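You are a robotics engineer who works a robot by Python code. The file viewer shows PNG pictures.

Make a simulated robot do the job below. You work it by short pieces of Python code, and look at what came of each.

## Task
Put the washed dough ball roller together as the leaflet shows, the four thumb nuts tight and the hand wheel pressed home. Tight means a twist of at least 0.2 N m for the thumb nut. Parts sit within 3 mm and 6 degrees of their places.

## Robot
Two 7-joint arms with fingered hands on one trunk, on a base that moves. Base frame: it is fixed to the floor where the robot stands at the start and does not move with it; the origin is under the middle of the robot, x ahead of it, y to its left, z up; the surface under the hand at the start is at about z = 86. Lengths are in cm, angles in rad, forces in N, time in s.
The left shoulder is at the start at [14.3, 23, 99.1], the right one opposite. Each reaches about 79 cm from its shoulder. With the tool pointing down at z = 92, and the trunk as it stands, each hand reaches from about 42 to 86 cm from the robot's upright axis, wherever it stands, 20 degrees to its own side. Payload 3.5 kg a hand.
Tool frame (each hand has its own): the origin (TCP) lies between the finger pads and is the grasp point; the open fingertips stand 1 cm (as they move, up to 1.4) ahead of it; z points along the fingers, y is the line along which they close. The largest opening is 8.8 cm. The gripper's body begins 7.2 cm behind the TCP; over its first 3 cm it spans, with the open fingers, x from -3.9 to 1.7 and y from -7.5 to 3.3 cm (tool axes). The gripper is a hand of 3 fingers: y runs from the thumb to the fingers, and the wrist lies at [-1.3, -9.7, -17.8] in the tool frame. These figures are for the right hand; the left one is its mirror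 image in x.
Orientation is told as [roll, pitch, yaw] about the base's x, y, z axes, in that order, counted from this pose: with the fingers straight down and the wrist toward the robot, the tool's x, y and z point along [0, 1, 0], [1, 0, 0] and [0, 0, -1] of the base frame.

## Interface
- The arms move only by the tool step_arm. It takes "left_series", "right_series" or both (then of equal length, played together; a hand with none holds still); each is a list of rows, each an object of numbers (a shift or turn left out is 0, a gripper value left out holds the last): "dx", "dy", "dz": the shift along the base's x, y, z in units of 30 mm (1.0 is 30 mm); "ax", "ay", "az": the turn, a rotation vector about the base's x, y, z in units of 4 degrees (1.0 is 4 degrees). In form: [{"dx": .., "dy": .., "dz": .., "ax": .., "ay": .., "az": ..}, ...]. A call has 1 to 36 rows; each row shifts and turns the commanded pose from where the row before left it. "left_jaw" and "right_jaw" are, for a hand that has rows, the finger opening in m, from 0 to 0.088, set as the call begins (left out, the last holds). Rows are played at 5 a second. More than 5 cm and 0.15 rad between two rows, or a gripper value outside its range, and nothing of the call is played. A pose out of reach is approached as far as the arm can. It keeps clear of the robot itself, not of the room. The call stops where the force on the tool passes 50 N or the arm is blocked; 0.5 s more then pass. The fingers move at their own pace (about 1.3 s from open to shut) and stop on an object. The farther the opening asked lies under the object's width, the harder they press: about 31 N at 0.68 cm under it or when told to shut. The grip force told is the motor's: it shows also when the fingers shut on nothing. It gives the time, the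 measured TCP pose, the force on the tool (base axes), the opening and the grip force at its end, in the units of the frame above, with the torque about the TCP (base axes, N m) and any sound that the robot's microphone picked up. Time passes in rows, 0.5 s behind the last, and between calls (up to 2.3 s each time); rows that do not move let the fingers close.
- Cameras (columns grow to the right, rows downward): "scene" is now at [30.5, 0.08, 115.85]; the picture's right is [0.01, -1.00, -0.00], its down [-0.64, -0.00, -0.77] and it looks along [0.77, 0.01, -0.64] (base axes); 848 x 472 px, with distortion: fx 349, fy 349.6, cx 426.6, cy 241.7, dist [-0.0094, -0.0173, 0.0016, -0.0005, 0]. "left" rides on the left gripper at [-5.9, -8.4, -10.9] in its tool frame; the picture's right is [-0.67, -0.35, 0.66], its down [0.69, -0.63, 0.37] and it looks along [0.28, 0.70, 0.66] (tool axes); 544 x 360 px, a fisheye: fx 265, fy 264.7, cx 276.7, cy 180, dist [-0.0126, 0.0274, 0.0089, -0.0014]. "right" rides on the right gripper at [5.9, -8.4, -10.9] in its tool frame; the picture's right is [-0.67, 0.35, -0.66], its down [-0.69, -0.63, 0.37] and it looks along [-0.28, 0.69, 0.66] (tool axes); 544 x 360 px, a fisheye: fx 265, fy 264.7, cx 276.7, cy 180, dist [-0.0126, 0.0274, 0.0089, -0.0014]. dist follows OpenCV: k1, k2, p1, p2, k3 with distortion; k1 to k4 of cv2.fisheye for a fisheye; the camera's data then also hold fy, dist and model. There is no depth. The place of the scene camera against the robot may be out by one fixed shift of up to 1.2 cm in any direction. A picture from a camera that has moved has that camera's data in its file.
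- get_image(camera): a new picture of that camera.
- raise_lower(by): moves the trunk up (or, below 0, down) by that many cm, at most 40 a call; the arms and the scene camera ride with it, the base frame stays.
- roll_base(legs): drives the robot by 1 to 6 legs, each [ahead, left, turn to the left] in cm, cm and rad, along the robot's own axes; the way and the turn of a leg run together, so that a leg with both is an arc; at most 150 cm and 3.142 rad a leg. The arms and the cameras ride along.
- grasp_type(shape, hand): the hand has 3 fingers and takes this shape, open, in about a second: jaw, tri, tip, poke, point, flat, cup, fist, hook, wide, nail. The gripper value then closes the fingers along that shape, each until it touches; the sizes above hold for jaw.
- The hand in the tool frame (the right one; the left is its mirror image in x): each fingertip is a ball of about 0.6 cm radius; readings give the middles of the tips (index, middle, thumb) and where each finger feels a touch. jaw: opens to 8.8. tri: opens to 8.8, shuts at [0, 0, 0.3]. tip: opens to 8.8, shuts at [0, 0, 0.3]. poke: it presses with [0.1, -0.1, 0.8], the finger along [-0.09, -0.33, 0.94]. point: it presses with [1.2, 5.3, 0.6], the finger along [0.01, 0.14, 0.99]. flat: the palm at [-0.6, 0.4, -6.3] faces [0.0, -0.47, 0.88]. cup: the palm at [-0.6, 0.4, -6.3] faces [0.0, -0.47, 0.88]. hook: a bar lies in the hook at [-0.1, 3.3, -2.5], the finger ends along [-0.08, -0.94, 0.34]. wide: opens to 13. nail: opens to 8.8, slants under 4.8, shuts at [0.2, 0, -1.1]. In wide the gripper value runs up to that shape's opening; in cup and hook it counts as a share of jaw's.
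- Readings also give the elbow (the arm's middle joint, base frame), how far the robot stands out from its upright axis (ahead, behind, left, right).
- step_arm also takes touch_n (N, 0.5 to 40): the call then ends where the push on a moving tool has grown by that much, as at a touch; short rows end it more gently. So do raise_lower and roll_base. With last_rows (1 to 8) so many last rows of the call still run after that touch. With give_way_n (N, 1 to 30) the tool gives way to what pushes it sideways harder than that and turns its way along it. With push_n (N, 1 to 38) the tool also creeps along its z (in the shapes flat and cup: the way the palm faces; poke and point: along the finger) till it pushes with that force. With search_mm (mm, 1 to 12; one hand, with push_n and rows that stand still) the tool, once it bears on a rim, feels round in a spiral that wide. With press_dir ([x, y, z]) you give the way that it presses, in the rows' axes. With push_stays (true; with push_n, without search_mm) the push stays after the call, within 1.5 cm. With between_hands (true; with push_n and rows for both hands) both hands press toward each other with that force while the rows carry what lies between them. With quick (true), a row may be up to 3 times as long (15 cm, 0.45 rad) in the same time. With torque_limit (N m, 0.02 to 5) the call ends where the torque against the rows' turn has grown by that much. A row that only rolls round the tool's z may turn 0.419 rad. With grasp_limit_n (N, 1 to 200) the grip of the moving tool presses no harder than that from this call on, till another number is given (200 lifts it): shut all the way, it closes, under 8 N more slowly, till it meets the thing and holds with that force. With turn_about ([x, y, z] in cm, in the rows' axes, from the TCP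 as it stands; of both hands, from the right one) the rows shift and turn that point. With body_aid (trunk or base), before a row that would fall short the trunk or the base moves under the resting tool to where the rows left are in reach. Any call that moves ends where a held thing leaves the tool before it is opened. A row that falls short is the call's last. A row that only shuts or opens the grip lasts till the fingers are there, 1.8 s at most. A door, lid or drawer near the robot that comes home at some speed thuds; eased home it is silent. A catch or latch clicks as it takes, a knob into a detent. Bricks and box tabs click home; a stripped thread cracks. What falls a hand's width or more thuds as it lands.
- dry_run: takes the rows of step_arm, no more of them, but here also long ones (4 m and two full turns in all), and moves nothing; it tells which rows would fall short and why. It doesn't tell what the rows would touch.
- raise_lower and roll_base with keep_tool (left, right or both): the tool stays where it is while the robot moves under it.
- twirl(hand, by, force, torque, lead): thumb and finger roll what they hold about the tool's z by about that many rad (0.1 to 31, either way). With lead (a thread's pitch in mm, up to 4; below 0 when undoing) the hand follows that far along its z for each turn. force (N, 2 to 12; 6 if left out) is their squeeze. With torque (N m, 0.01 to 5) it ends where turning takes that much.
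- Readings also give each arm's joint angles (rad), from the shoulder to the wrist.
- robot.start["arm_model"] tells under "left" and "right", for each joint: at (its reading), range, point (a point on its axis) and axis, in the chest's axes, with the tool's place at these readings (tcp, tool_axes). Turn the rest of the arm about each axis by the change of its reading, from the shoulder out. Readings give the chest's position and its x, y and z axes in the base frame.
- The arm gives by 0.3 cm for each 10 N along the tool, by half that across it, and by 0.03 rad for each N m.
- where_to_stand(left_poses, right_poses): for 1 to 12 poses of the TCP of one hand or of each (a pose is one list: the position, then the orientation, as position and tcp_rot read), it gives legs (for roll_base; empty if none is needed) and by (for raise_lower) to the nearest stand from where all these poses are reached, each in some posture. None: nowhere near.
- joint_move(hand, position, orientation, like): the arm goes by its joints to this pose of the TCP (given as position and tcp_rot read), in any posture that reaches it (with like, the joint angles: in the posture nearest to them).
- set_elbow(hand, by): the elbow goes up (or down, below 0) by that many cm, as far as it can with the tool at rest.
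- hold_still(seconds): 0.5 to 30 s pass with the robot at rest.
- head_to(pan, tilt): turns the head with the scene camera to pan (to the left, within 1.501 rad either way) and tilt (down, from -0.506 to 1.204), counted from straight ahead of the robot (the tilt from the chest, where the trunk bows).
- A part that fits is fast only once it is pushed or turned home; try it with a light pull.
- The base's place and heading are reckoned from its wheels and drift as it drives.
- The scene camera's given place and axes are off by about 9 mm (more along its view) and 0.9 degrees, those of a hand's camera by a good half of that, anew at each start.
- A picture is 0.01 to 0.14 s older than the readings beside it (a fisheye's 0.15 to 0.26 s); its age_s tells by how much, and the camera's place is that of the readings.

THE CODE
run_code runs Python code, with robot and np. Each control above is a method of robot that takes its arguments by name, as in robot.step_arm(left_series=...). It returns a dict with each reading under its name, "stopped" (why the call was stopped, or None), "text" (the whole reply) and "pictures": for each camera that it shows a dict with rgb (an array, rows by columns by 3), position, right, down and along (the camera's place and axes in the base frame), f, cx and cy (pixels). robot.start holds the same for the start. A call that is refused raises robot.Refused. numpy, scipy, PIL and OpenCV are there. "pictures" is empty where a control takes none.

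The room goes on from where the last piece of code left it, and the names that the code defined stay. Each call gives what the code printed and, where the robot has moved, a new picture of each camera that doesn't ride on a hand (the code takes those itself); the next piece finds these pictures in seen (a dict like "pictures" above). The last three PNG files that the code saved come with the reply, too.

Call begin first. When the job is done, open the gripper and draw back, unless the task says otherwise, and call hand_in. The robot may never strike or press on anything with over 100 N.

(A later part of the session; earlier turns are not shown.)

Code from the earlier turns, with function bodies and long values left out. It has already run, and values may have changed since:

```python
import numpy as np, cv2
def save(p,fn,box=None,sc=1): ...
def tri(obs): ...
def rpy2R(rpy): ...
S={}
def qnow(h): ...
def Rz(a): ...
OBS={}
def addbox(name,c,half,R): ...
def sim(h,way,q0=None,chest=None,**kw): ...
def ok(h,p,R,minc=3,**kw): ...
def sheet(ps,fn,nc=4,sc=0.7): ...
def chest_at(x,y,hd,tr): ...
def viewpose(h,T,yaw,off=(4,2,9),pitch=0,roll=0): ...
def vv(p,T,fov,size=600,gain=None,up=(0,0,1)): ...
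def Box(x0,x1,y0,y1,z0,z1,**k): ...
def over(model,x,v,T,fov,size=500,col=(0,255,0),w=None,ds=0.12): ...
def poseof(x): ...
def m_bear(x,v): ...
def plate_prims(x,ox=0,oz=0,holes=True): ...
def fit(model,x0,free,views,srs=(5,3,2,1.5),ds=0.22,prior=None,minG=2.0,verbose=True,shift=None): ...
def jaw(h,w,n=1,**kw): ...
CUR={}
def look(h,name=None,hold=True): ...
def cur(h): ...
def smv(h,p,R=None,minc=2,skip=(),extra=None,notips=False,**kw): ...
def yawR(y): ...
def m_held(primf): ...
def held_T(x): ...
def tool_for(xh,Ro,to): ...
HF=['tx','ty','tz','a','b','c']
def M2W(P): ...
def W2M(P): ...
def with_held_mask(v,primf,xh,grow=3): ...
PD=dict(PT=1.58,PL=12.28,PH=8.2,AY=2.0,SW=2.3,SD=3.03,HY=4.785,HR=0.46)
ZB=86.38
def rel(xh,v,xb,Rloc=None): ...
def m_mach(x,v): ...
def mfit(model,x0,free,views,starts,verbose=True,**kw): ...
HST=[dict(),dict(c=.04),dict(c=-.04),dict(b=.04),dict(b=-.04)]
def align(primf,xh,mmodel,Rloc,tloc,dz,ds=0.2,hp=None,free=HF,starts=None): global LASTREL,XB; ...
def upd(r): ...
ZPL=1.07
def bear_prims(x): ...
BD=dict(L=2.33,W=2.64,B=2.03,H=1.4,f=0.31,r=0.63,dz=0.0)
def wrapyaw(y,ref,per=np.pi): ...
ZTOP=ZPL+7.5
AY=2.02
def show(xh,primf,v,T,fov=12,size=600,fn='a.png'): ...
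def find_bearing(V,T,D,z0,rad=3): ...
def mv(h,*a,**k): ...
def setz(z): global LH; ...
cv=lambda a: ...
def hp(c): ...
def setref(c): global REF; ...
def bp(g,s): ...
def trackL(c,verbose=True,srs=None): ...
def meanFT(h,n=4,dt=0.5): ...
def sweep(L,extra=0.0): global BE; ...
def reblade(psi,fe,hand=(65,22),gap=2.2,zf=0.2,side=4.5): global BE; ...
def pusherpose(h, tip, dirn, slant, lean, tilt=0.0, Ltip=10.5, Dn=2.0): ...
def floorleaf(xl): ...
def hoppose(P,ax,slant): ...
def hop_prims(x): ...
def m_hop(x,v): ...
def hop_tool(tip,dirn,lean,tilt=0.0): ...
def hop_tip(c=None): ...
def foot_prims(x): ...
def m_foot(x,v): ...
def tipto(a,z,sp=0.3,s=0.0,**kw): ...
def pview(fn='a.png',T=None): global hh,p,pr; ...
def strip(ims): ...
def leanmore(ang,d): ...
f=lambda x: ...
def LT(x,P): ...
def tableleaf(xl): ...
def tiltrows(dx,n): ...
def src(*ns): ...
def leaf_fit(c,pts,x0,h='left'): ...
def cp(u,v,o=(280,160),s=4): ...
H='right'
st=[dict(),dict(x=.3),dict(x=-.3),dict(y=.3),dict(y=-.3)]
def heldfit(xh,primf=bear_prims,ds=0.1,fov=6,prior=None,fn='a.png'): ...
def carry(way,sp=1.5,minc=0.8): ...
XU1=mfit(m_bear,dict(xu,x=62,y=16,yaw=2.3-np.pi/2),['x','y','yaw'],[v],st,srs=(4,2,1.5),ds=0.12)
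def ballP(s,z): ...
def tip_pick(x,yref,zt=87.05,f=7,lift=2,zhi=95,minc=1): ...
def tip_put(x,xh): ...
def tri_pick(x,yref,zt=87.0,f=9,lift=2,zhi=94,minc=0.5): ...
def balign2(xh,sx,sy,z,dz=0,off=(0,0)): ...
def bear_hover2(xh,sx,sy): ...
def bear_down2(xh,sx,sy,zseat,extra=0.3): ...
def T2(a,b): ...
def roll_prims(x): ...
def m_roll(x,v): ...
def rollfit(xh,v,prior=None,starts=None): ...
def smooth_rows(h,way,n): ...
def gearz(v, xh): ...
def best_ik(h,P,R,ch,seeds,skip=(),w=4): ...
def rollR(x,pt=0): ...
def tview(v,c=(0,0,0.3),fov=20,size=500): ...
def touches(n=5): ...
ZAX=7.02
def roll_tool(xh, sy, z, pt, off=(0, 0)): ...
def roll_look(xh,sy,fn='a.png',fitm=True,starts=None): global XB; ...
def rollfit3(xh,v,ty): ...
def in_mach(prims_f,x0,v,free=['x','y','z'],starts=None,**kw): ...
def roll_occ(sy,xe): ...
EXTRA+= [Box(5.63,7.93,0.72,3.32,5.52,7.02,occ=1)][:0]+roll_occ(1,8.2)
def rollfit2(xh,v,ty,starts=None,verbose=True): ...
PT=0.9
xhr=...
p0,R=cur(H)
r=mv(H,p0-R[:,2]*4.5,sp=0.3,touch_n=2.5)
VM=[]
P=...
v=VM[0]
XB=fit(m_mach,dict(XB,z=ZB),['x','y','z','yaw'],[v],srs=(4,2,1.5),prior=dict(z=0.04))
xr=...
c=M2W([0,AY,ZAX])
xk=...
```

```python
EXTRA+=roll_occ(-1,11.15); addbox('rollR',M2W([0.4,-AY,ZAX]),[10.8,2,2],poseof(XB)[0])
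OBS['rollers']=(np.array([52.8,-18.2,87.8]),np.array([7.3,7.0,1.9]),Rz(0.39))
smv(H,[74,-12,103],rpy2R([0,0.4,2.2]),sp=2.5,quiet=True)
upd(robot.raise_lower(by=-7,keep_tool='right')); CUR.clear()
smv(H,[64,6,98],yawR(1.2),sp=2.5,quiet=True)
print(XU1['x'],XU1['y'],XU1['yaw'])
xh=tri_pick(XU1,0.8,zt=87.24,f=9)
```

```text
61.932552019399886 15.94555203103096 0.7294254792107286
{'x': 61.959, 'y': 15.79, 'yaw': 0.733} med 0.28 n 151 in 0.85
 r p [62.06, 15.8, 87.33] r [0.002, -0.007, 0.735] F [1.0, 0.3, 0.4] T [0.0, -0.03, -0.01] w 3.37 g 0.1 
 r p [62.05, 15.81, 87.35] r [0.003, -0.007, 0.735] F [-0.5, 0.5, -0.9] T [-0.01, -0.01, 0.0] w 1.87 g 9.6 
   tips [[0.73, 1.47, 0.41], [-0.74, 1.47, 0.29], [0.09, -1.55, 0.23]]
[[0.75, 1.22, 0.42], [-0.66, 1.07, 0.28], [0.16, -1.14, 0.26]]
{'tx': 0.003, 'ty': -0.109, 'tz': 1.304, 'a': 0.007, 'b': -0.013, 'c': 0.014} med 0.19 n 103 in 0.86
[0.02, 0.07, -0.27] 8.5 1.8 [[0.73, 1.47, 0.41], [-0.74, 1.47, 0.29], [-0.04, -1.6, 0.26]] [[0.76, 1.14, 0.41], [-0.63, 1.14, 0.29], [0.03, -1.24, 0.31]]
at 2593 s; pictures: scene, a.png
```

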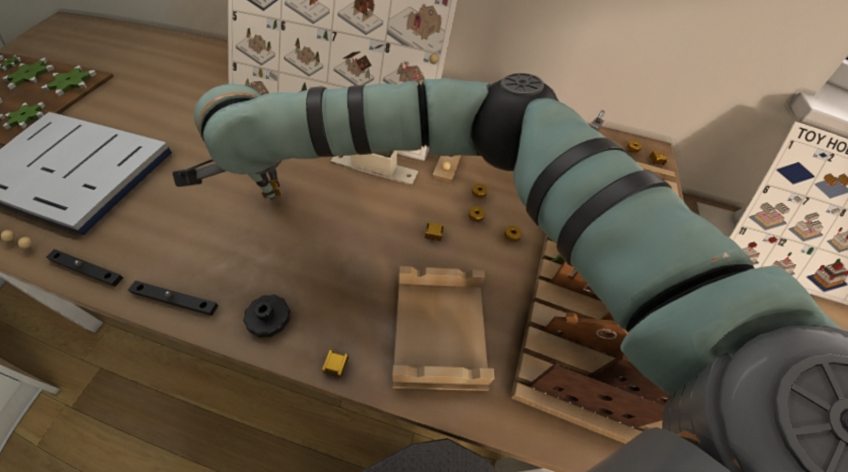

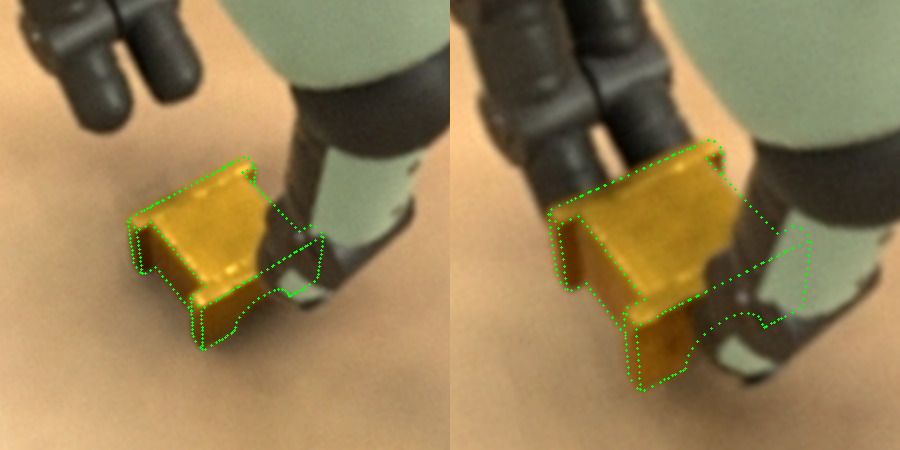

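```python
def go_machine(xh,start=[([66,2,89.8],1.1)]):
    carry(start,sp=1.2); xh,v=heldfit(xh,fn=None)
    carry([([72,-7,93],1.2),([84,-18,98],1.27),([87,-19,100.5],1.27)],sp=1.5); return xh
xh=go_machine(xh)
xh,v=bear_hover2(xh,-1,1)
```

```text
{'tx': 0.03, 'ty': -0.104, 'tz': 1.286, 'a': 0.008, 'b': 0.04, 'c': -0.027} med 0.20 n 102 in 0.84
[-0.16, -0.42, -0.78] 8.8 1.8 [[0.73, 1.55, 0.24], [-0.72, 1.65, 0.36], [-0.04, -1.6, 0.26]] [[0.69, 1.05, 0.29], [-0.69, 1.21, 0.33], [0.04, -1.27, 0.32]]
held [0.07, -0.104, 1.304, 0.007, 0.046, -0.021] in 0.81 n 102 | base [95.949, -22.016, 86.377, -1.871] in 0.77 n 302 F [0.04, 0.16, -0.5]
  in machine frame [-6.6   1.98  9.66] [-0.01 -0.   -0.  ]
held [0.104, -0.084, 1.312, 0.003, 0.034, 0.012] in 0.82 n 101 | base [95.955, -22.058, 86.347, -1.871] in 0.79 n 274 F [0.16, -0.1, -0.7]
  in machine frame [-6.97  1.92  8.86] [ 0.01  0.01 -0.04]
held [0.074, -0.104, 1.291, -0.002, 0.035, 0.007] in 0.74 n 105 | base [96.025, -22.009, 86.388, -1.855] in 0.63 n 257 F [-0.22, -0.01, -0.77]
  in machine frame [-6.75  1.92  8.73] [-0.    0.01 -0.01]
at 2609 s; pictures: scene, a.png
```

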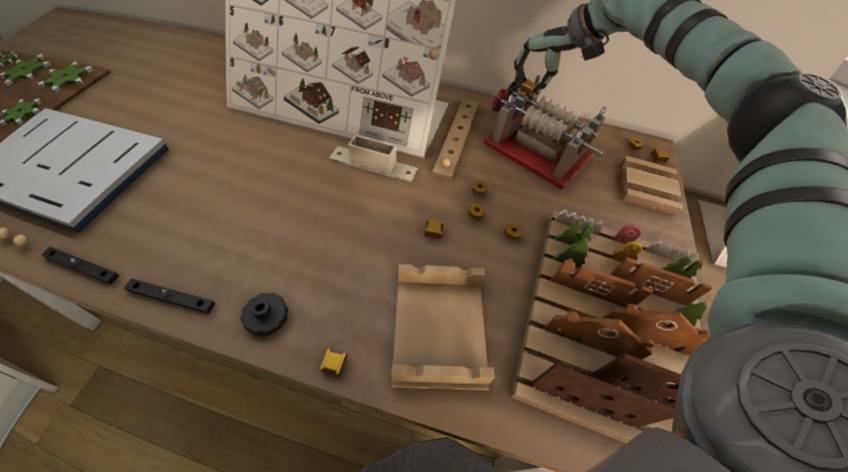

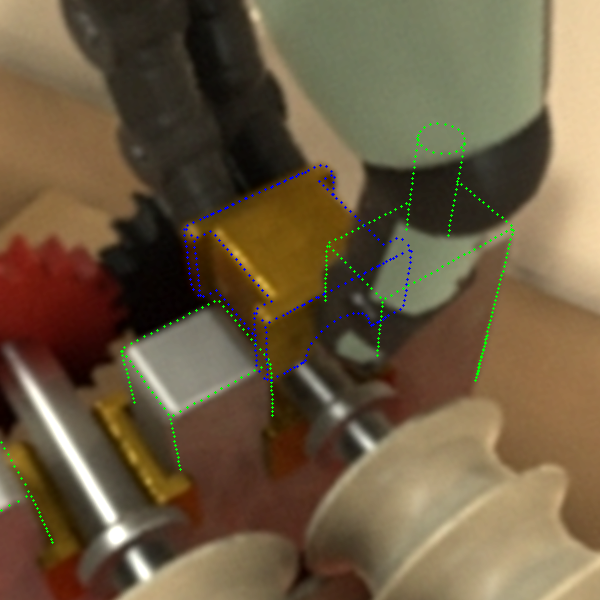

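```python
XB['yaw']=-1.871
def align(primf,xh,mmodel,Rloc,tloc,dz,ds=0.2,hp=None,free=HF,starts=None):
    global XB,LASTREL
    v=look(H)
    xh=mfit(m_held(primf),xh,free,[v],starts or HST,srs=(5,2.5,1.5),ds=ds,prior=hp,verbose=False)
    XB=fit(mmodel,dict(XB,z=ZB),['x','y','z','yaw'],[with_held_mask(v,primf,xh)],srs=(4,2,1.5),prior=dict(z=0.03,yaw=0.002),verbose=False)
    print('held',[round(xh[k],3) for k in HF],'in %.2f n %d | base'%(xh['_in'],xh['_n']),[round(XB[k],3) for k in('x','y','z','yaw')],'in %.2f n %d'%(XB['_in'],XB['_n']),'F',S[H+'_mean force'])
    LASTREL=rel(xh,v,XB,Rloc)
    P,R=tool_for(xh,poseof(XB)[0]@Rloc,M2W(tloc))
    if dz is not None: mv(H,P+[0,0,dz],R,sp=0.5,quiet=True)
    return xh,v,P,R
xh,v,P,R=balign2(xh,-1,1,ZTOP+0.2)
def upper_down(xh,sx,sy):
    r=mv(H,d=[0,0,-1.75],sp=0.09,touch_n=2.0); print(S.get(H+'_touch'))
    xh,v,P,R=balign2(xh,sx,sy,7.02,None); show(xh,bear_prims,v,M2W([sx*6.78,sy*AY,8]),10,600); return xh
xh=upper_down(xh,-1,1)
```

```text
held [0.071, -0.109, 1.282, -0.003, 0.033, 0.005] in 0.80 n 101 | base [95.876, -21.963, 86.357, -1.871] in 0.78 n 268 F [-0.45, 0.12, -0.32]
  in machine frame [-6.78  1.98  8.77] [-0.    0.01  0.01]
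 r p [100.01, -16.15, 95.38] r [-0.028, -0.002, 1.282] F [-1.5, 1.4, -0.3] T [0.03, -0.01, 0.0] w 2.04 g 9.0 STOP: stopped in row 14 (right hand): the force on the tool changed by as much as was asked
[[0.76, 1.05, 0.35], [-0.69, 1.1, 0.31], [-0.03, -1.17, 0.18]]
held [0.112, -0.093, 1.286, 0.005, 0.047, -0.003] in 0.73 n 98 | base [95.923, -21.996, 86.38, -1.872] in 0.73 n 259 F [-1.58, 0.42, -0.11]
  in machine frame [-6.72  2.07  7.83] [-0.02 -0.01  0.01]
at 2614 s; pictures: scene, a.png
```

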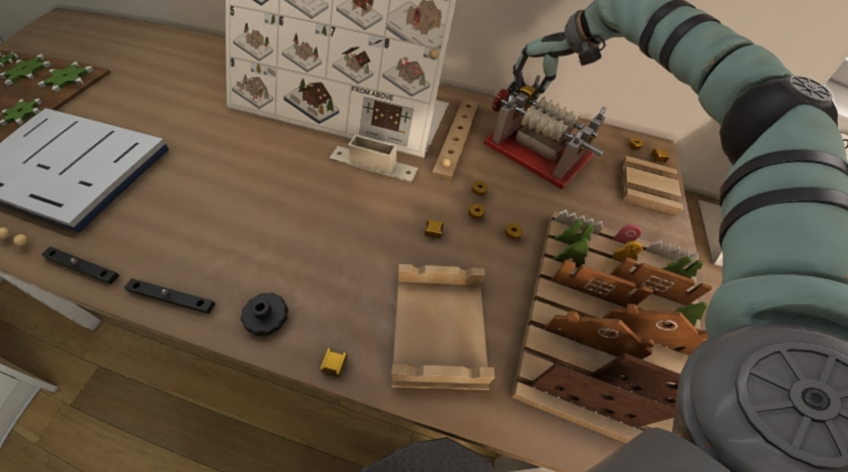

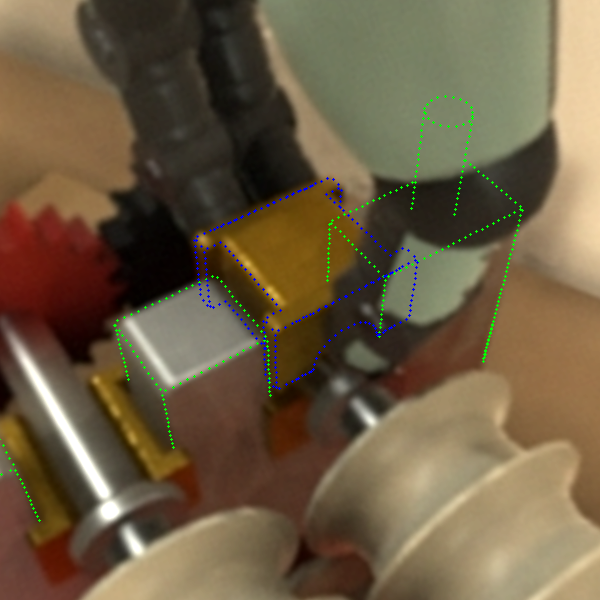

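```python
Rm=poseof(XB)[0]
mv(H,d=Rm@[0,-0.07,0],sp=0.1,quiet=True); print(meanFT(H,1)[0]@Rm)
r=mv(H,d=[0,0,-0.8],sp=0.07,touch_n=2.0); print(S.get(H+'_touch'))
xh,v,P,R=balign2(xh,-1,1,7.02,None); show(xh,bear_prims,v,M2W([-6.78,AY,8]),10,600)
```

```text
[ 0.79 -0.85  0.4 ]
 r p [99.9, -16.11, 95.44] r [-0.028, -0.004, 1.282] F [0.3, -0.7, 0.0] T [0.05, -0.02, 0.01] w 2.05 g 8.8 STOP: stopped in row 4 (right hand): the force on the tool changed by as much as was asked
[[0.7, 1.13, 0.35], [-0.71, 1.17, 0.26], [-0.02, -1.21, 0.24]]
held [0.087, -0.113, 1.27, -0.001, 0.04, 0.006] in 0.76 n 99 | base [95.914, -21.958, 86.358, -1.872] in 0.77 n 254 F [0.38, -0.07, -0.01]
  in machine frame [-6.77  2.01  7.82] [-0.01 -0.    0.01]
at 2616 s; pictures: scene, a.png
```

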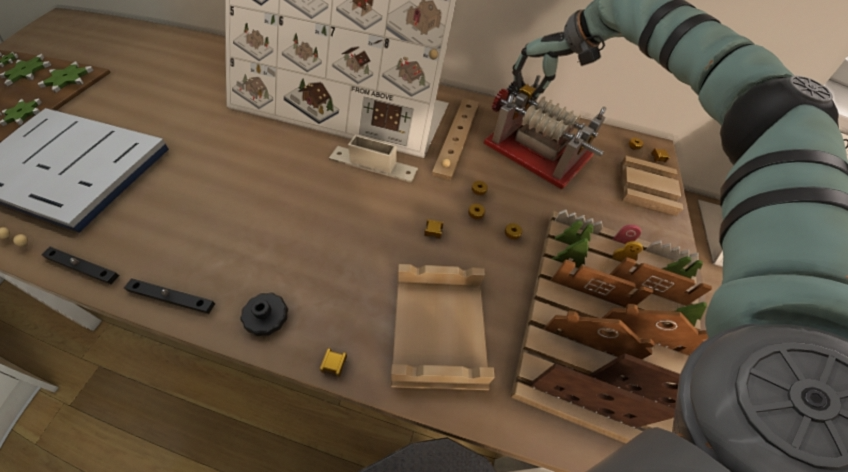

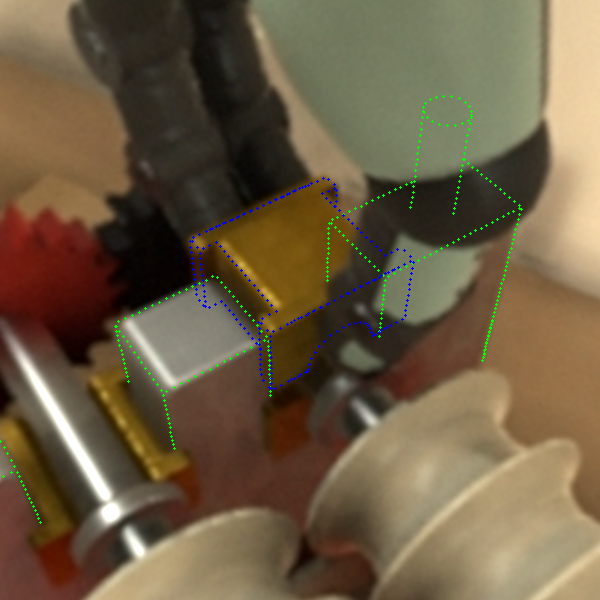

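```python
jaw(H,2.75,n=4); print(S.get(H+'_touch'),S['right_mean force']); CUR.pop(H,None)
r=mv(H,d=[0,0,2.5],sp=0.3,touch_n=2.5); mv(H,d=[0,0,2],sp=1,quiet=True)
v=look(H)
def upper_check(v,sx,sy,fn='a.png'):
    c=M2W([sx*6.78,sy*AY,7.02]); x=dict(BD,up=0,x=c[0],y=c[1],z=c[2],yaw=XB['yaw'])
    def m(x,v):
        R,t=poseof(x); Rm_,tm=poseof(XB); o=(tm-t)@R
        return bear_prims(x)+[dict(q,occ=1,lo=q['lo']+o,hi=q['hi']+o) for q in plate_prims(PD,sx*6.78,ZPL,holes=False) if q['t']=='b' and not q.get('neg') and False],R,t
    x=mfit(m,x,['x','y','z'],[v],[dict(z=a) for a in (-.1,0.2,.5,.8)],srs=(3,2,1.5),ds=0.1,prior=dict(x=.03,y=.03),verbose=False); print('upper at',W2M([x['x'],x['y'],x['z']]).round(2),'in %.2f'%x['_in'])
    w=vv(v,M2W([sx*6.78,sy*AY,8]),10,600); w2=over(m_bear,x,v,M2W([sx*6.78,sy*AY,8]),10,600); sheet([w,w2],fn,2,1)
upper_check(v,-1,1)
```

```text
[None, [-0.51, 2.86, 0.2], None] [-0.02, -0.67, 0.56]
 r p [99.92, -16.18, 97.95] r [-0.028, -0.004, 1.282] F [-0.2, -0.2, 0.5] T [0.02, -0.02, 0.0] w 2.68 g 0.1 
upper at [-6.74  2.05  7.09] in 0.83
at 2621 s; pictures: scene, a.png
```

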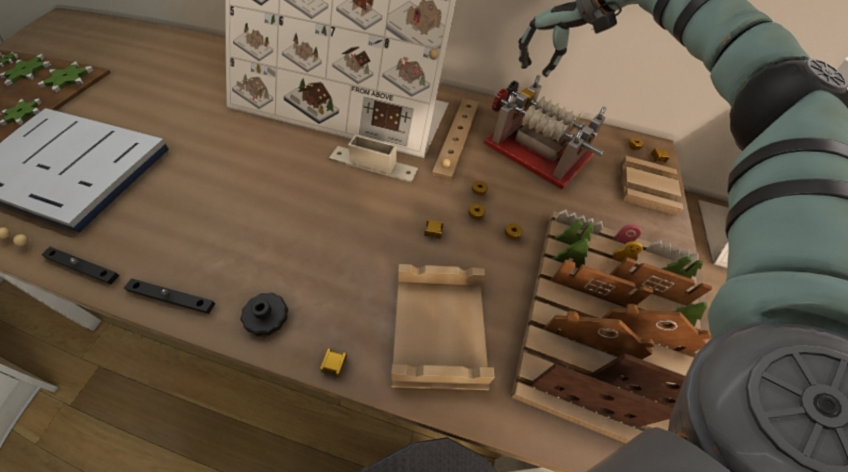

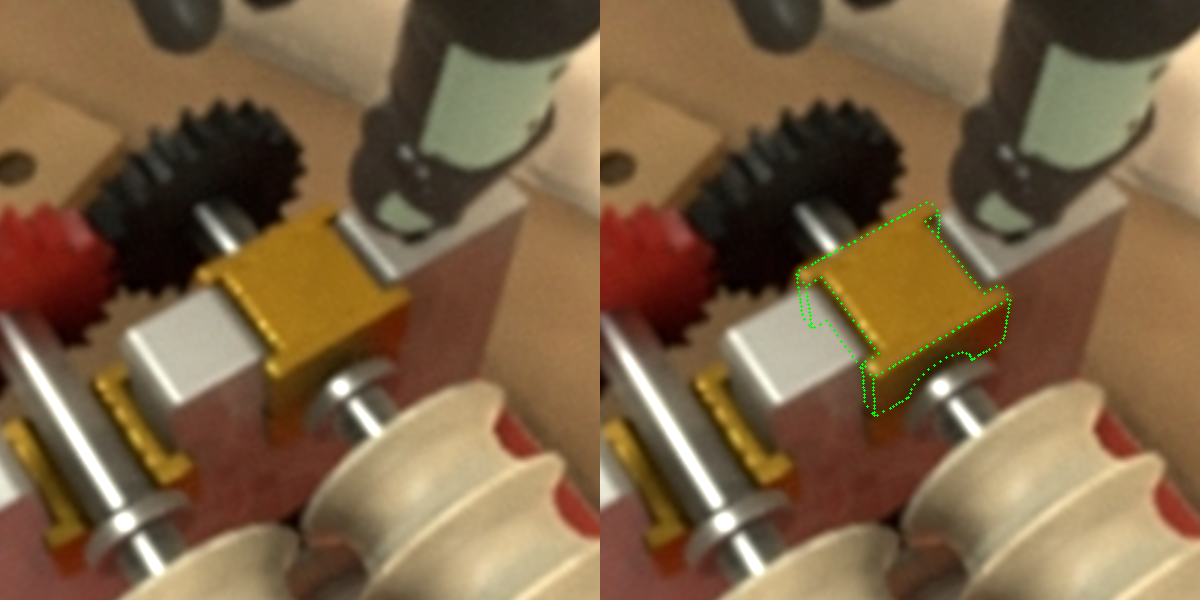

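```python
EXTRA.append(Box(-7.95,-5.62,AY-1.32,AY+1.32,7.02,8.5,occ=1))
def back_from_machine():
    p=cur(H)[0]
    smv(H,[p[0],p[1],101],sp=1.5,quiet=True,minc=-1); smv(H,[84,-18,101],yawR(1.27),sp=2.5,quiet=True,minc=1)
back_from_machine()
V=[]; T=np.array([66.8,-11.1,86.8])
P,R=viewpose('right',T,1.3,(3,3,7)); smv('right',P,R,minc=1.5,sp=2.5,quiet=True); V.append(look('right'))
x2=find_bearing(V,T,dict(BD,up=0),86.03,rad=2.5)
for yw in (wrapyaw(x2['yaw'],0.3),):
    print(yw,sim(H,[(np.array([x2['x'],x2['y'],94]),yawR(yw)),(np.array([x2['x'],x2['y'],87.25]),yawR(yw))],w=3.4)[0])
```

```text
{'x': 67.516, 'y': -11.013, 'yaw': 0.243} med 0.17 n 174 in 0.84
0.24255798502233406 [((7.2, 'table', 'tip'), np.float64(0.0), np.float64(0.08)), ((0.6, 'table', 'tip'), np.float64(0.0), np.float64(0.18))]
at 2627 s; pictures: scene, a.png
```

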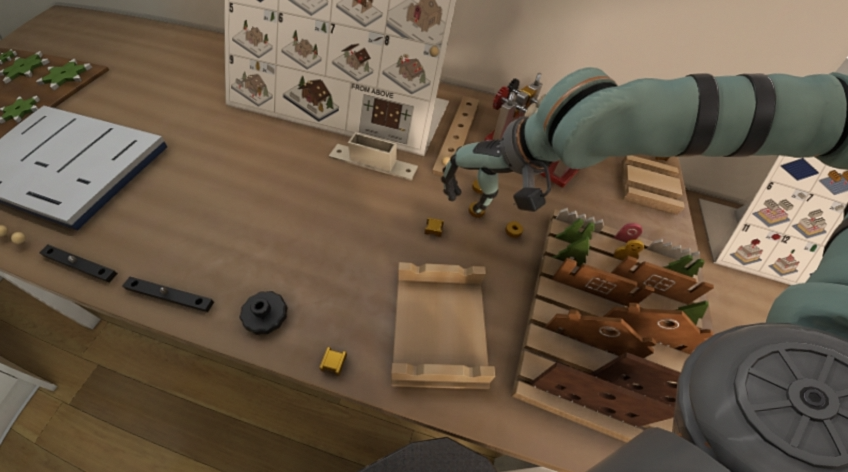

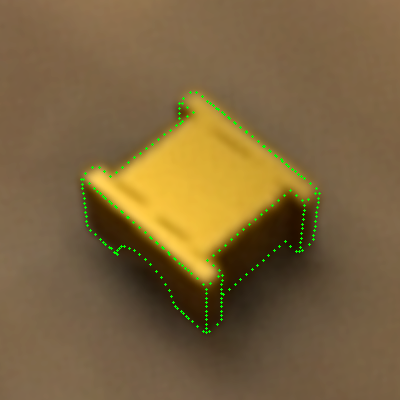

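```python
xh=tri_pick(x2,0.3,zt=87.2,f=9,zhi=92,lift=2.5)
```

```text
{'x': 67.445, 'y': -11.091, 'yaw': 0.248} med 0.20 n 170 in 0.85
 r p [67.53, -11.02, 87.21] r [0.001, 0.0, 0.247] F [0.5, -0.1, -0.9] T [-0.04, 0.03, 0.02] w 3.25 g 0.0 
 r p [67.5, -11.09, 87.22] r [0.001, 0.0, 0.247] F [0.1, 0.0, -0.4] T [-0.01, 0.01, -0.01] w 2.07 g 8.6 
   tips [[0.65, 1.62, 0.26], [-0.71, 1.65, 0.29], [-0.09, -1.64, 0.24]]
[[0.72, 1.16, 0.37], [-0.66, 1.17, 0.37], [0.03, -1.19, 0.19]]
{'tx': 0.0, 'ty': -0.079, 'tz': 1.155, 'a': 0.02, 'b': -0.014, 'c': 0.022} med 0.23 n 115 in 0.87
[0.2, -0.23, -0.16] 8.8 2.07 [[0.65, 1.62, 0.26], [-0.71, 1.65, 0.29], [-0.09, -1.64, 0.24]] [[0.67, 1.19, 0.3], [-0.68, 1.23, 0.28], [0.08, -1.23, 0.2]]
at 2640 s; pictures: scene, a.png
```

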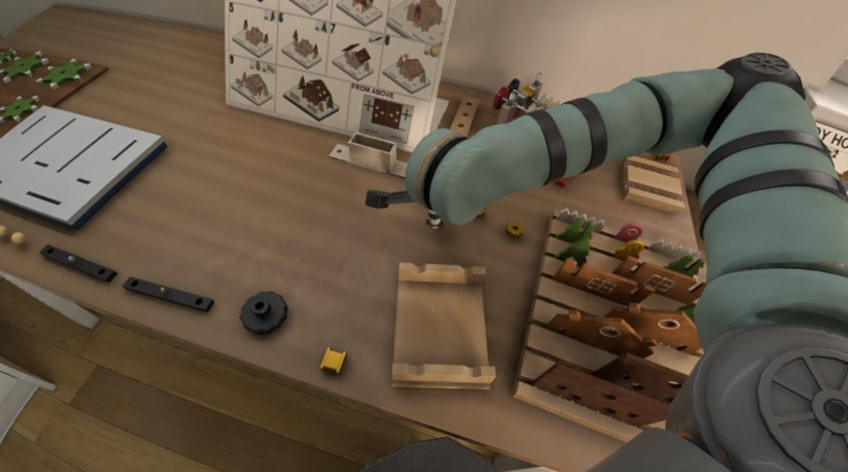

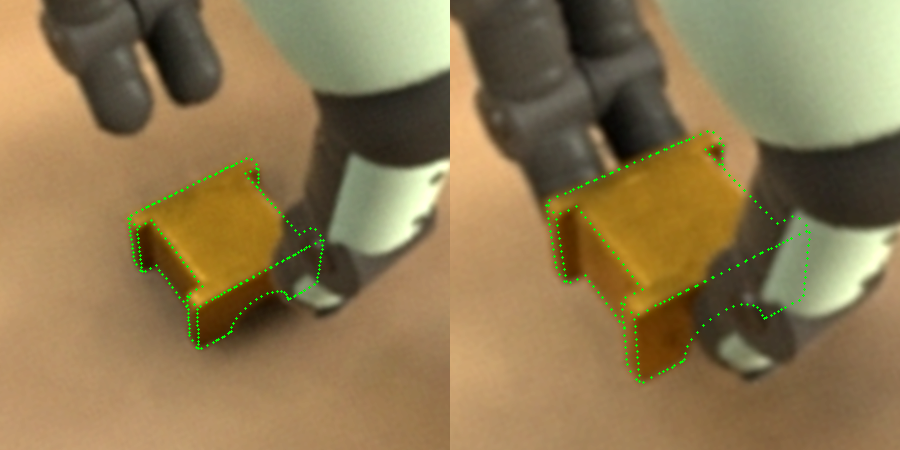

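```python
carry([([69,-9,90.5],0.7),([72,-8,92.5],1.1)],sp=1.2); xh,v=heldfit(xh,fn=None)
carry([([84,-17,98],1.27),([87,-17,100.5],1.27)],sp=1.5)
xh,v=bear_hover2(xh,-1,-1)
```

```text
{'tx': 0.018, 'ty': -0.079, 'tz': 1.154, 'a': 0.006, 'b': 0.01, 'c': 0.006} med 0.24 n 113 in 0.80
[0.54, 0.35, -0.8] 9.0 2.07 [[0.65, 1.62, 0.26], [-0.71, 1.65, 0.29], [-0.09, -1.64, 0.24]] [[0.69, 1.16, 0.31], [-0.71, 1.19, 0.22], [0.05, -1.18, 0.21]]
held [0.018, -0.1, 1.157, 0.009, -0.007, 0.01] in 0.82 n 93 | base [95.853, -22.047, 86.372, -1.872] in 0.88 n 421 F [0.17, 0.12, -0.33]
  in machine frame [-6.75 -1.97  9.56] [ 0.01 -0.   -0.  ]
held [0.03, -0.104, 1.15, 0.01, -0.004, 0.008] in 0.83 n 94 | base [95.817, -21.947, 86.368, -1.871] in 0.85 n 408 F [0.01, -0.4, -0.66]
  in machine frame [-6.83 -2.02  9.  ] [0.   0.   0.01]
held [0.028, -0.12, 1.144, 0.021, 0.023, -0.016] in 0.74 n 102 | base [95.925, -21.995, 86.368, -1.872] in 0.85 n 404 F [-0.3, -0.5, -0.66]
  in machine frame [-6.83 -2.02  8.8 ] [-0.03 -0.02  0.02]
at 2655 s; pictures: scene, a.png
```

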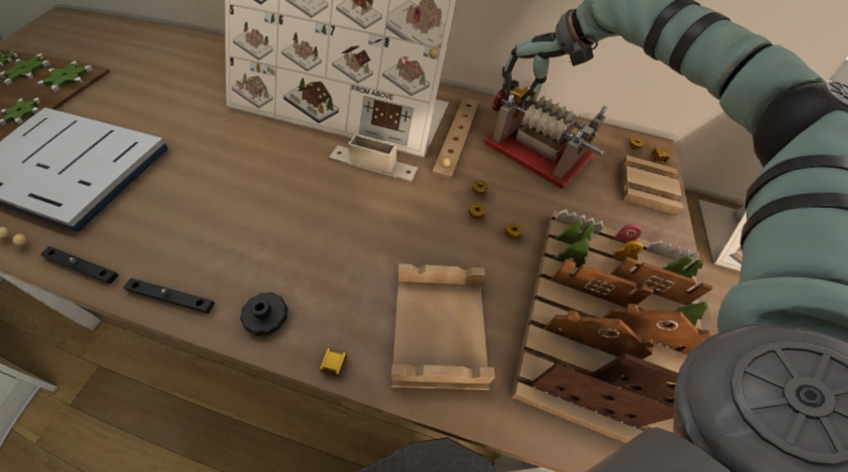

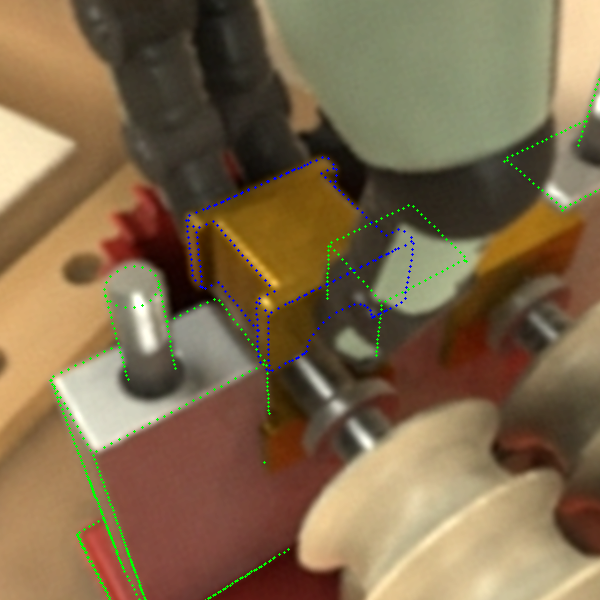

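```python
def upper_finish(xh,sx,sy):
    r=mv(H,d=[0,0,-1.6],sp=0.09,touch_n=2.0); print(S.get(H+'_touch'))
    xh,v,P,R=balign2(xh,sx,sy,7.02,None); show(xh,bear_prims,v,M2W([sx*6.78,sy*AY,8]),10,500,fn='b.png')
    Rh,th=held_T(xh); z=W2M(v['tcp']+v['Rt']@th)[2]
    if z>8.05: print('too high',z); return False
    jaw(H,2.75,n=4); print(S.get(H+'_touch'),S['right_mean force']); CUR.pop(H,None)
    r=mv(H,d=[0,0,2.5],sp=0.3,touch_n=2.5); mv(H,d=[0,0,2],sp=1,quiet=True)
    v=look(H); upper_check(v,sx,sy); return True
print(upper_finish(xh,-1,-1))
```

```text
r p [96.1, -14.93, 95.48] r [0.008, -0.005, 1.278] F [-0.1, 0.9, -0.6] T [0.04, 0.01, -0.01] w 2.03 g 9.0 STOP: stopped in row 11 (right hand): the force on the tool changed by as much as was asked
[[0.75, 1.13, 0.33], [-0.8, 1.1, 0.33], [0.11, -1.2, 0.25]]
held [0.049, -0.131, 1.149, 0.019, 0.021, -0.008] in 0.67 n 96 | base [95.901, -21.986, 86.383, -1.872] in 0.87 n 383 F [0.34, 0.55, -0.34]
  in machine frame [-6.67 -2.04  7.98] [-0.03 -0.01  0.02]
[None, [-0.6, 3.02, 0.29], None] [-0.02, -0.43, 0.57]
 r p [96.06, -15.04, 97.89] r [0.009, -0.006, 1.275] F [0.1, 0.3, -0.4] T [0.0, 0.01, 0.0] w 2.67 g 0.1 
upper at [-6.76 -2.01  7.14] in 0.78
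True
at 2663 s; pictures: scene, b.png, a.png
```

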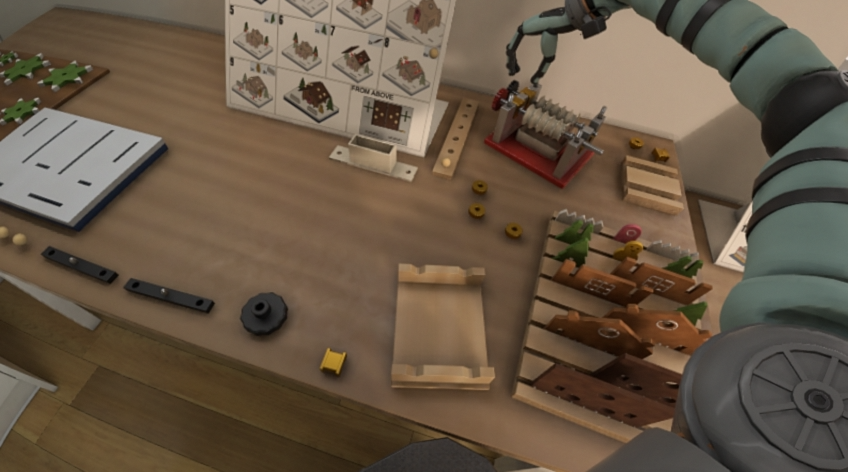

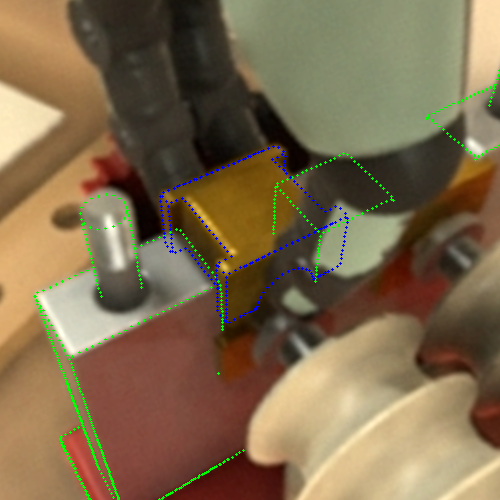

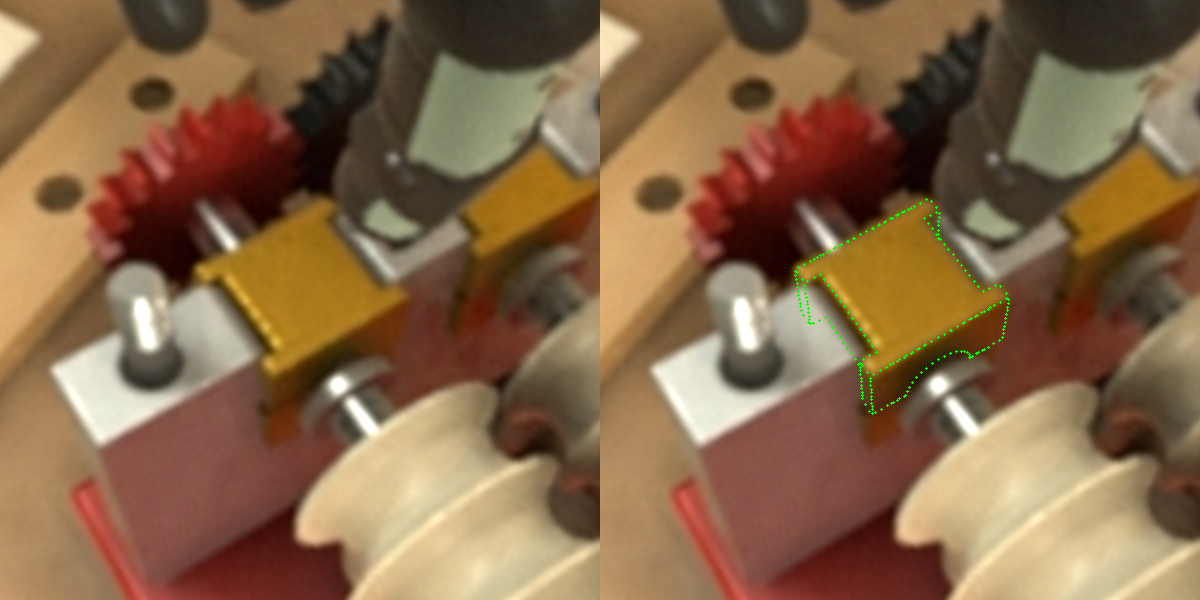

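```python
EXTRA.append(Box(-7.95,-5.62,-AY-1.32,-AY+1.32,7.02,8.5,occ=1))
back_from_machine()
bx,by,bh=S['robot x, y, heading']
sd=[np.array([1.56,2.19,-1.25,2.46,2.54,-1.01,-0.26]),qnow(H)]
for (x_,y_,t) in ((bx,by,20),(bx,by,27),(bx,by,33),(bx-5,by-4,27),(bx-10,by-8,20),(bx-10,by-8,27)):
  ch=chest_at(x_,y_,bh,t); out=[]
  for z in (87.2,92): out.append(best_ik(H,np.array([43.2,-8.2,z]),yawR(1.6),ch,sd,skip=('table',))[1:])
  print(round(x_),round(y_),t,out)
ch=chest_at(bx,by,bh,20)
for yw in (-0.6,0,0.6,1.2): print(yw,best_ik(H,np.array([107,-45,87.2]),yawR(yw),ch,sd,skip=('table',))[1:])
c=look('scene'); save(vv(c,[105,-43,87],24,600),'a.png')
```

```text
20 -30 20 [(0.3, 0.03, (2.3, 'rollers', 'hand')), (1.9, 0.03, (-9.4, 'rack', 'upper'))]
20 -30 27 [(0.0, 0.18, (-10.1, 'rack', 'fore')), (0.0, 0.09, (-9.4, 'rack', 'fore'))]
20 -30 33 [(0.0, 0.37, (-3.2, 'rack', 'fore')), (0.0, 0.26, (-2.1, 'rack', 'fore'))]
15 -34 27 [(0.0, 0.33, (-0.6, 'rack', 'fore')), (0.0, 0.25, (2.4, 'rack', 'fore'))]
10 -38 20 [(0.0, 0.34, (2.1, 'rollers', 'hand')), (0.0, 0.3, (6.4, 'rollers', 'hand'))]
10 -38 27 [(0.0, 0.53, (2.1, 'rollers', 'hand')), (0.0, 0.45, (6.4, 'rollers', 'hand'))]
-0.6 (0.0, 0.87, (3.0, 'stand', 'hand'))
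0 (0.0, 0.91, (2.6, 'wall', 'hand'))
0.6 (0.0, 0.47, (2.8, 'wall', 'hand'))
1.2 (6.8, 0.03, (1.8, 'stand', 'hand'))
at 2666 s; pictures: scene, a.png
```

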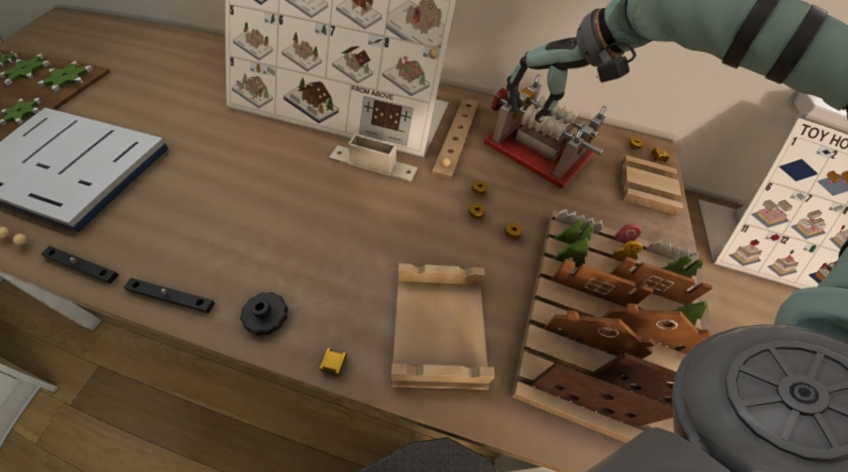

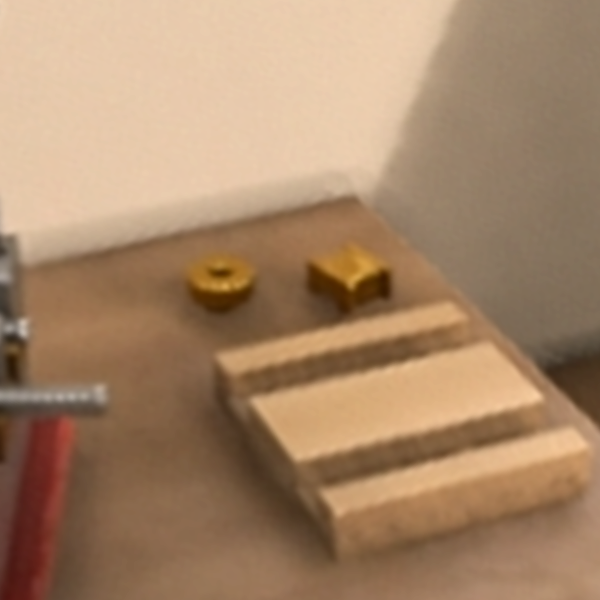

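```python
T=np.array([106.5,-44.5,86.8]); V=[]
smv(H,[88,-34,102],yawR(0.7),sp=2.5,quiet=True,minc=2)
for yw in (0.5,-0.2):
    P,R=viewpose('right',T,yw,(3,3,7)); print(P,ok(H,P,R,2)); smv('right',P,R,minc=2,sp=2,quiet=True); V.append(look('right'))
x4=find_bearing(V,T,dict(BD,up=0),86.03,rad=2.3)
sheet([vv(v,[106.5,-42.5,86.8],22,600) for v in V],'b.png',2,1)
```

```text
[105.31 -48.57  93.8 ] (True, ((4.5, 'wall', 'finger'), np.float64(0.0), np.float64(0.04)), 'every row is in reach')
[102.96 -46.84  93.8 ] (True, ((4.5, 'stand', 'tip'), np.float64(0.0), np.float64(0.25)), 'every row is in reach')
{'x': 106.702, 'y': -45.644, 'yaw': -1.197} med 0.25 n 367 in 0.83
at 2674 s; pictures: scene, a.png, b.png
```

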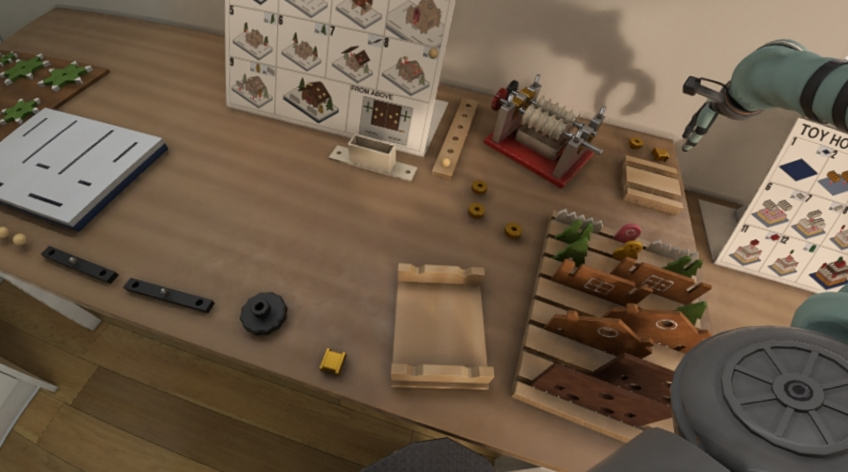

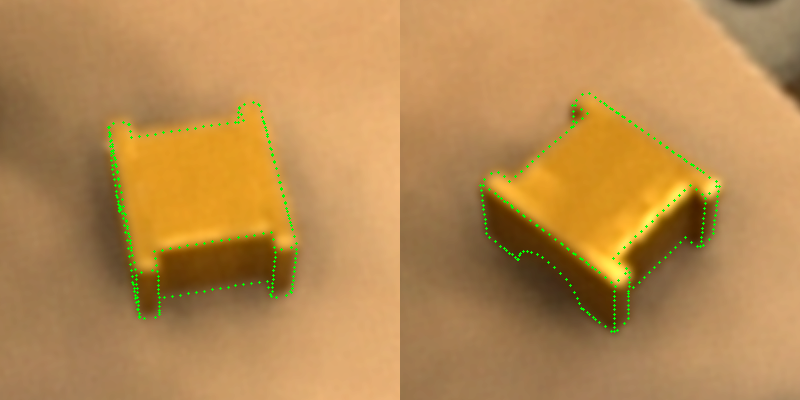

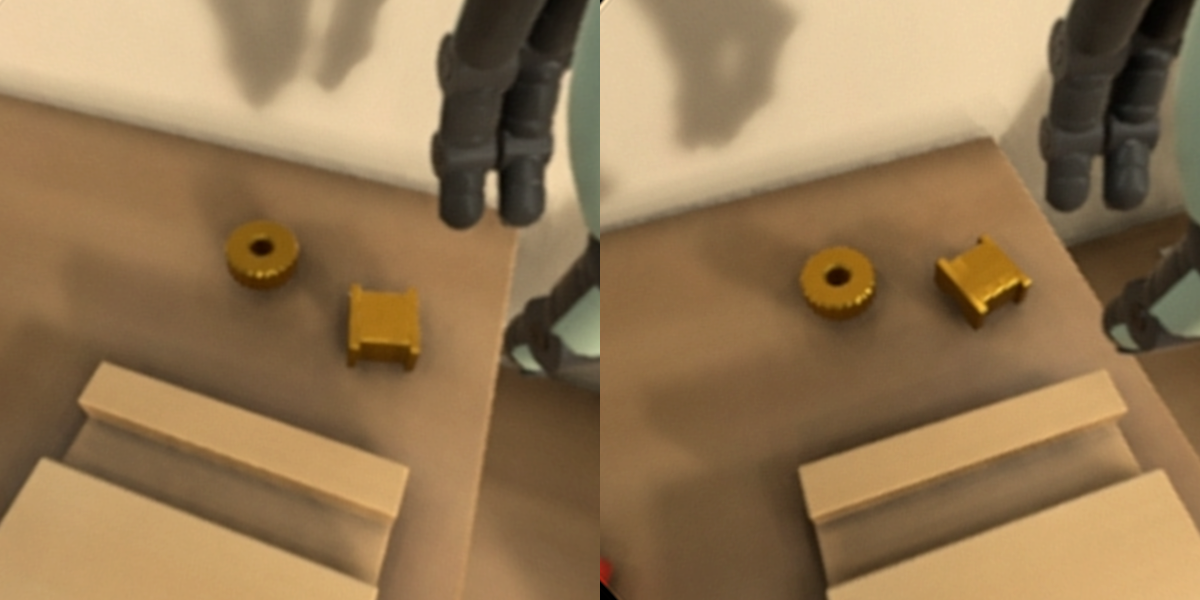

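```python
Wn=[vv(v,[106.5,-42.5,86.8],22,600) for v in V]; print('nut4',tri([(Wn[0],261,246),(Wn[1],838-600,276)]))
xh=tip_pick(x4,0.37,zt=87.12,f=8,lift=2.5,zhi=93)
```

```text
nut4 (array([107.42, -40.45,  87.72]), [array([-0.5,  1.1]), array([-0.2, -1.2])])
{'x': 106.622, 'y': -45.65, 'yaw': -1.19} med 0.24 n 173 in 0.89
 r p [106.9, -45.56, 87.11] r [-0.001, 0.001, 0.373] F [0.1, 1.0, 0.0] T [0.02, 0.02, 0.0] w 3.24 g 0.0 
 r p [106.85, -45.64, 87.05] r [-0.001, 0.001, 0.373] F [-0.7, 0.0, 0.5] T [0.03, -0.01, 0.01] w 1.85 g 7.8 
   tips [[0.01, 1.38, 0.26], [-0.66, -0.26, -4.92], [0.02, -1.48, 0.18]]
[[0.02, 1.14, 0.32], None, [0.04, -0.95, 0.22]]
{'tx': 0.035, 'ty': 0.007, 'tz': 1.092, 'a': -0.023, 'b': -0.001, 'c': 0.004} med 0.24 n 156 in 0.82
[0.09, 0.24, -0.7] 8.1 1.85 [[0.01, 1.38, 0.26], [-0.66, -0.26, -4.92], [0.02, -1.48, 0.18]] [[0.03, 1.1, 0.27], None, [0.02, -0.91, 0.2]]
at 2689 s; pictures: scene, a.png
```

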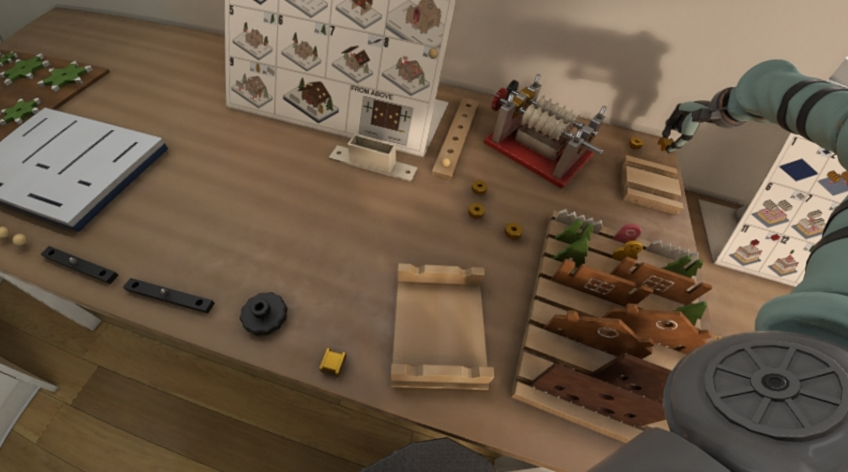

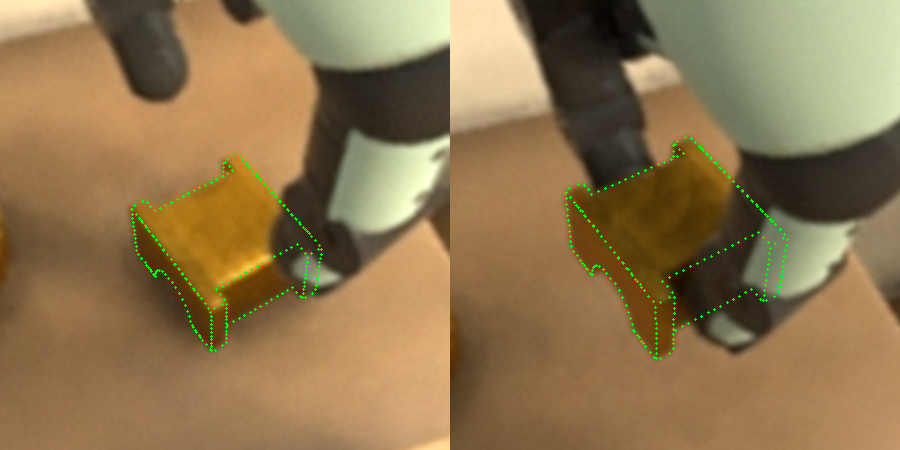

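```python
way=[([104,-41,92],0.3),([97,-38,100.3],0.1),([83,-21,100.3],-0.4),([82.5,-20.5,88.3],-0.4)]
print(sim(H,[(np.array(p,float),yawR(a)) for p,a in way],w=2)[0])
print(best_ik(H,np.array([82.5,-20.5,87.2]),yawR(1.17),None,[qnow(H)],skip=('table',))[1:])
carry(way,sp=1.5,minc=1)
x4=tip_put(x4,xh)
```

```text
[((2.2, 'stand', 'tip'), np.float64(0.0), np.float64(0.56)), ((4.8, 'stand', 'tip'), np.float64(0.0), np.float64(0.52)), ((2.2, 'stud1-1', 'tip'), np.float64(0.0), np.float64(0.23)), ((1.6, 'table', 'tip'), np.float64(0.0), np.float64(0.19))]
(0.0, 0.57, (1.2, 'rack', 'cam'))
 r p [82.33, -20.62, 86.96] r [-0.003, -0.003, -0.393] F [1.0, -0.7, 1.5] T [-0.04, -0.03, -0.01] w 2.01 g 7.9 STOP: stopped in row 16 (right hand): the force on the tool changed by as much as was asked
{'x': 82.225, 'y': -20.591, 'yaw': -1.953} med 0.28 n 191 in 0.78
at 2706 s; pictures: scene, b.png
```

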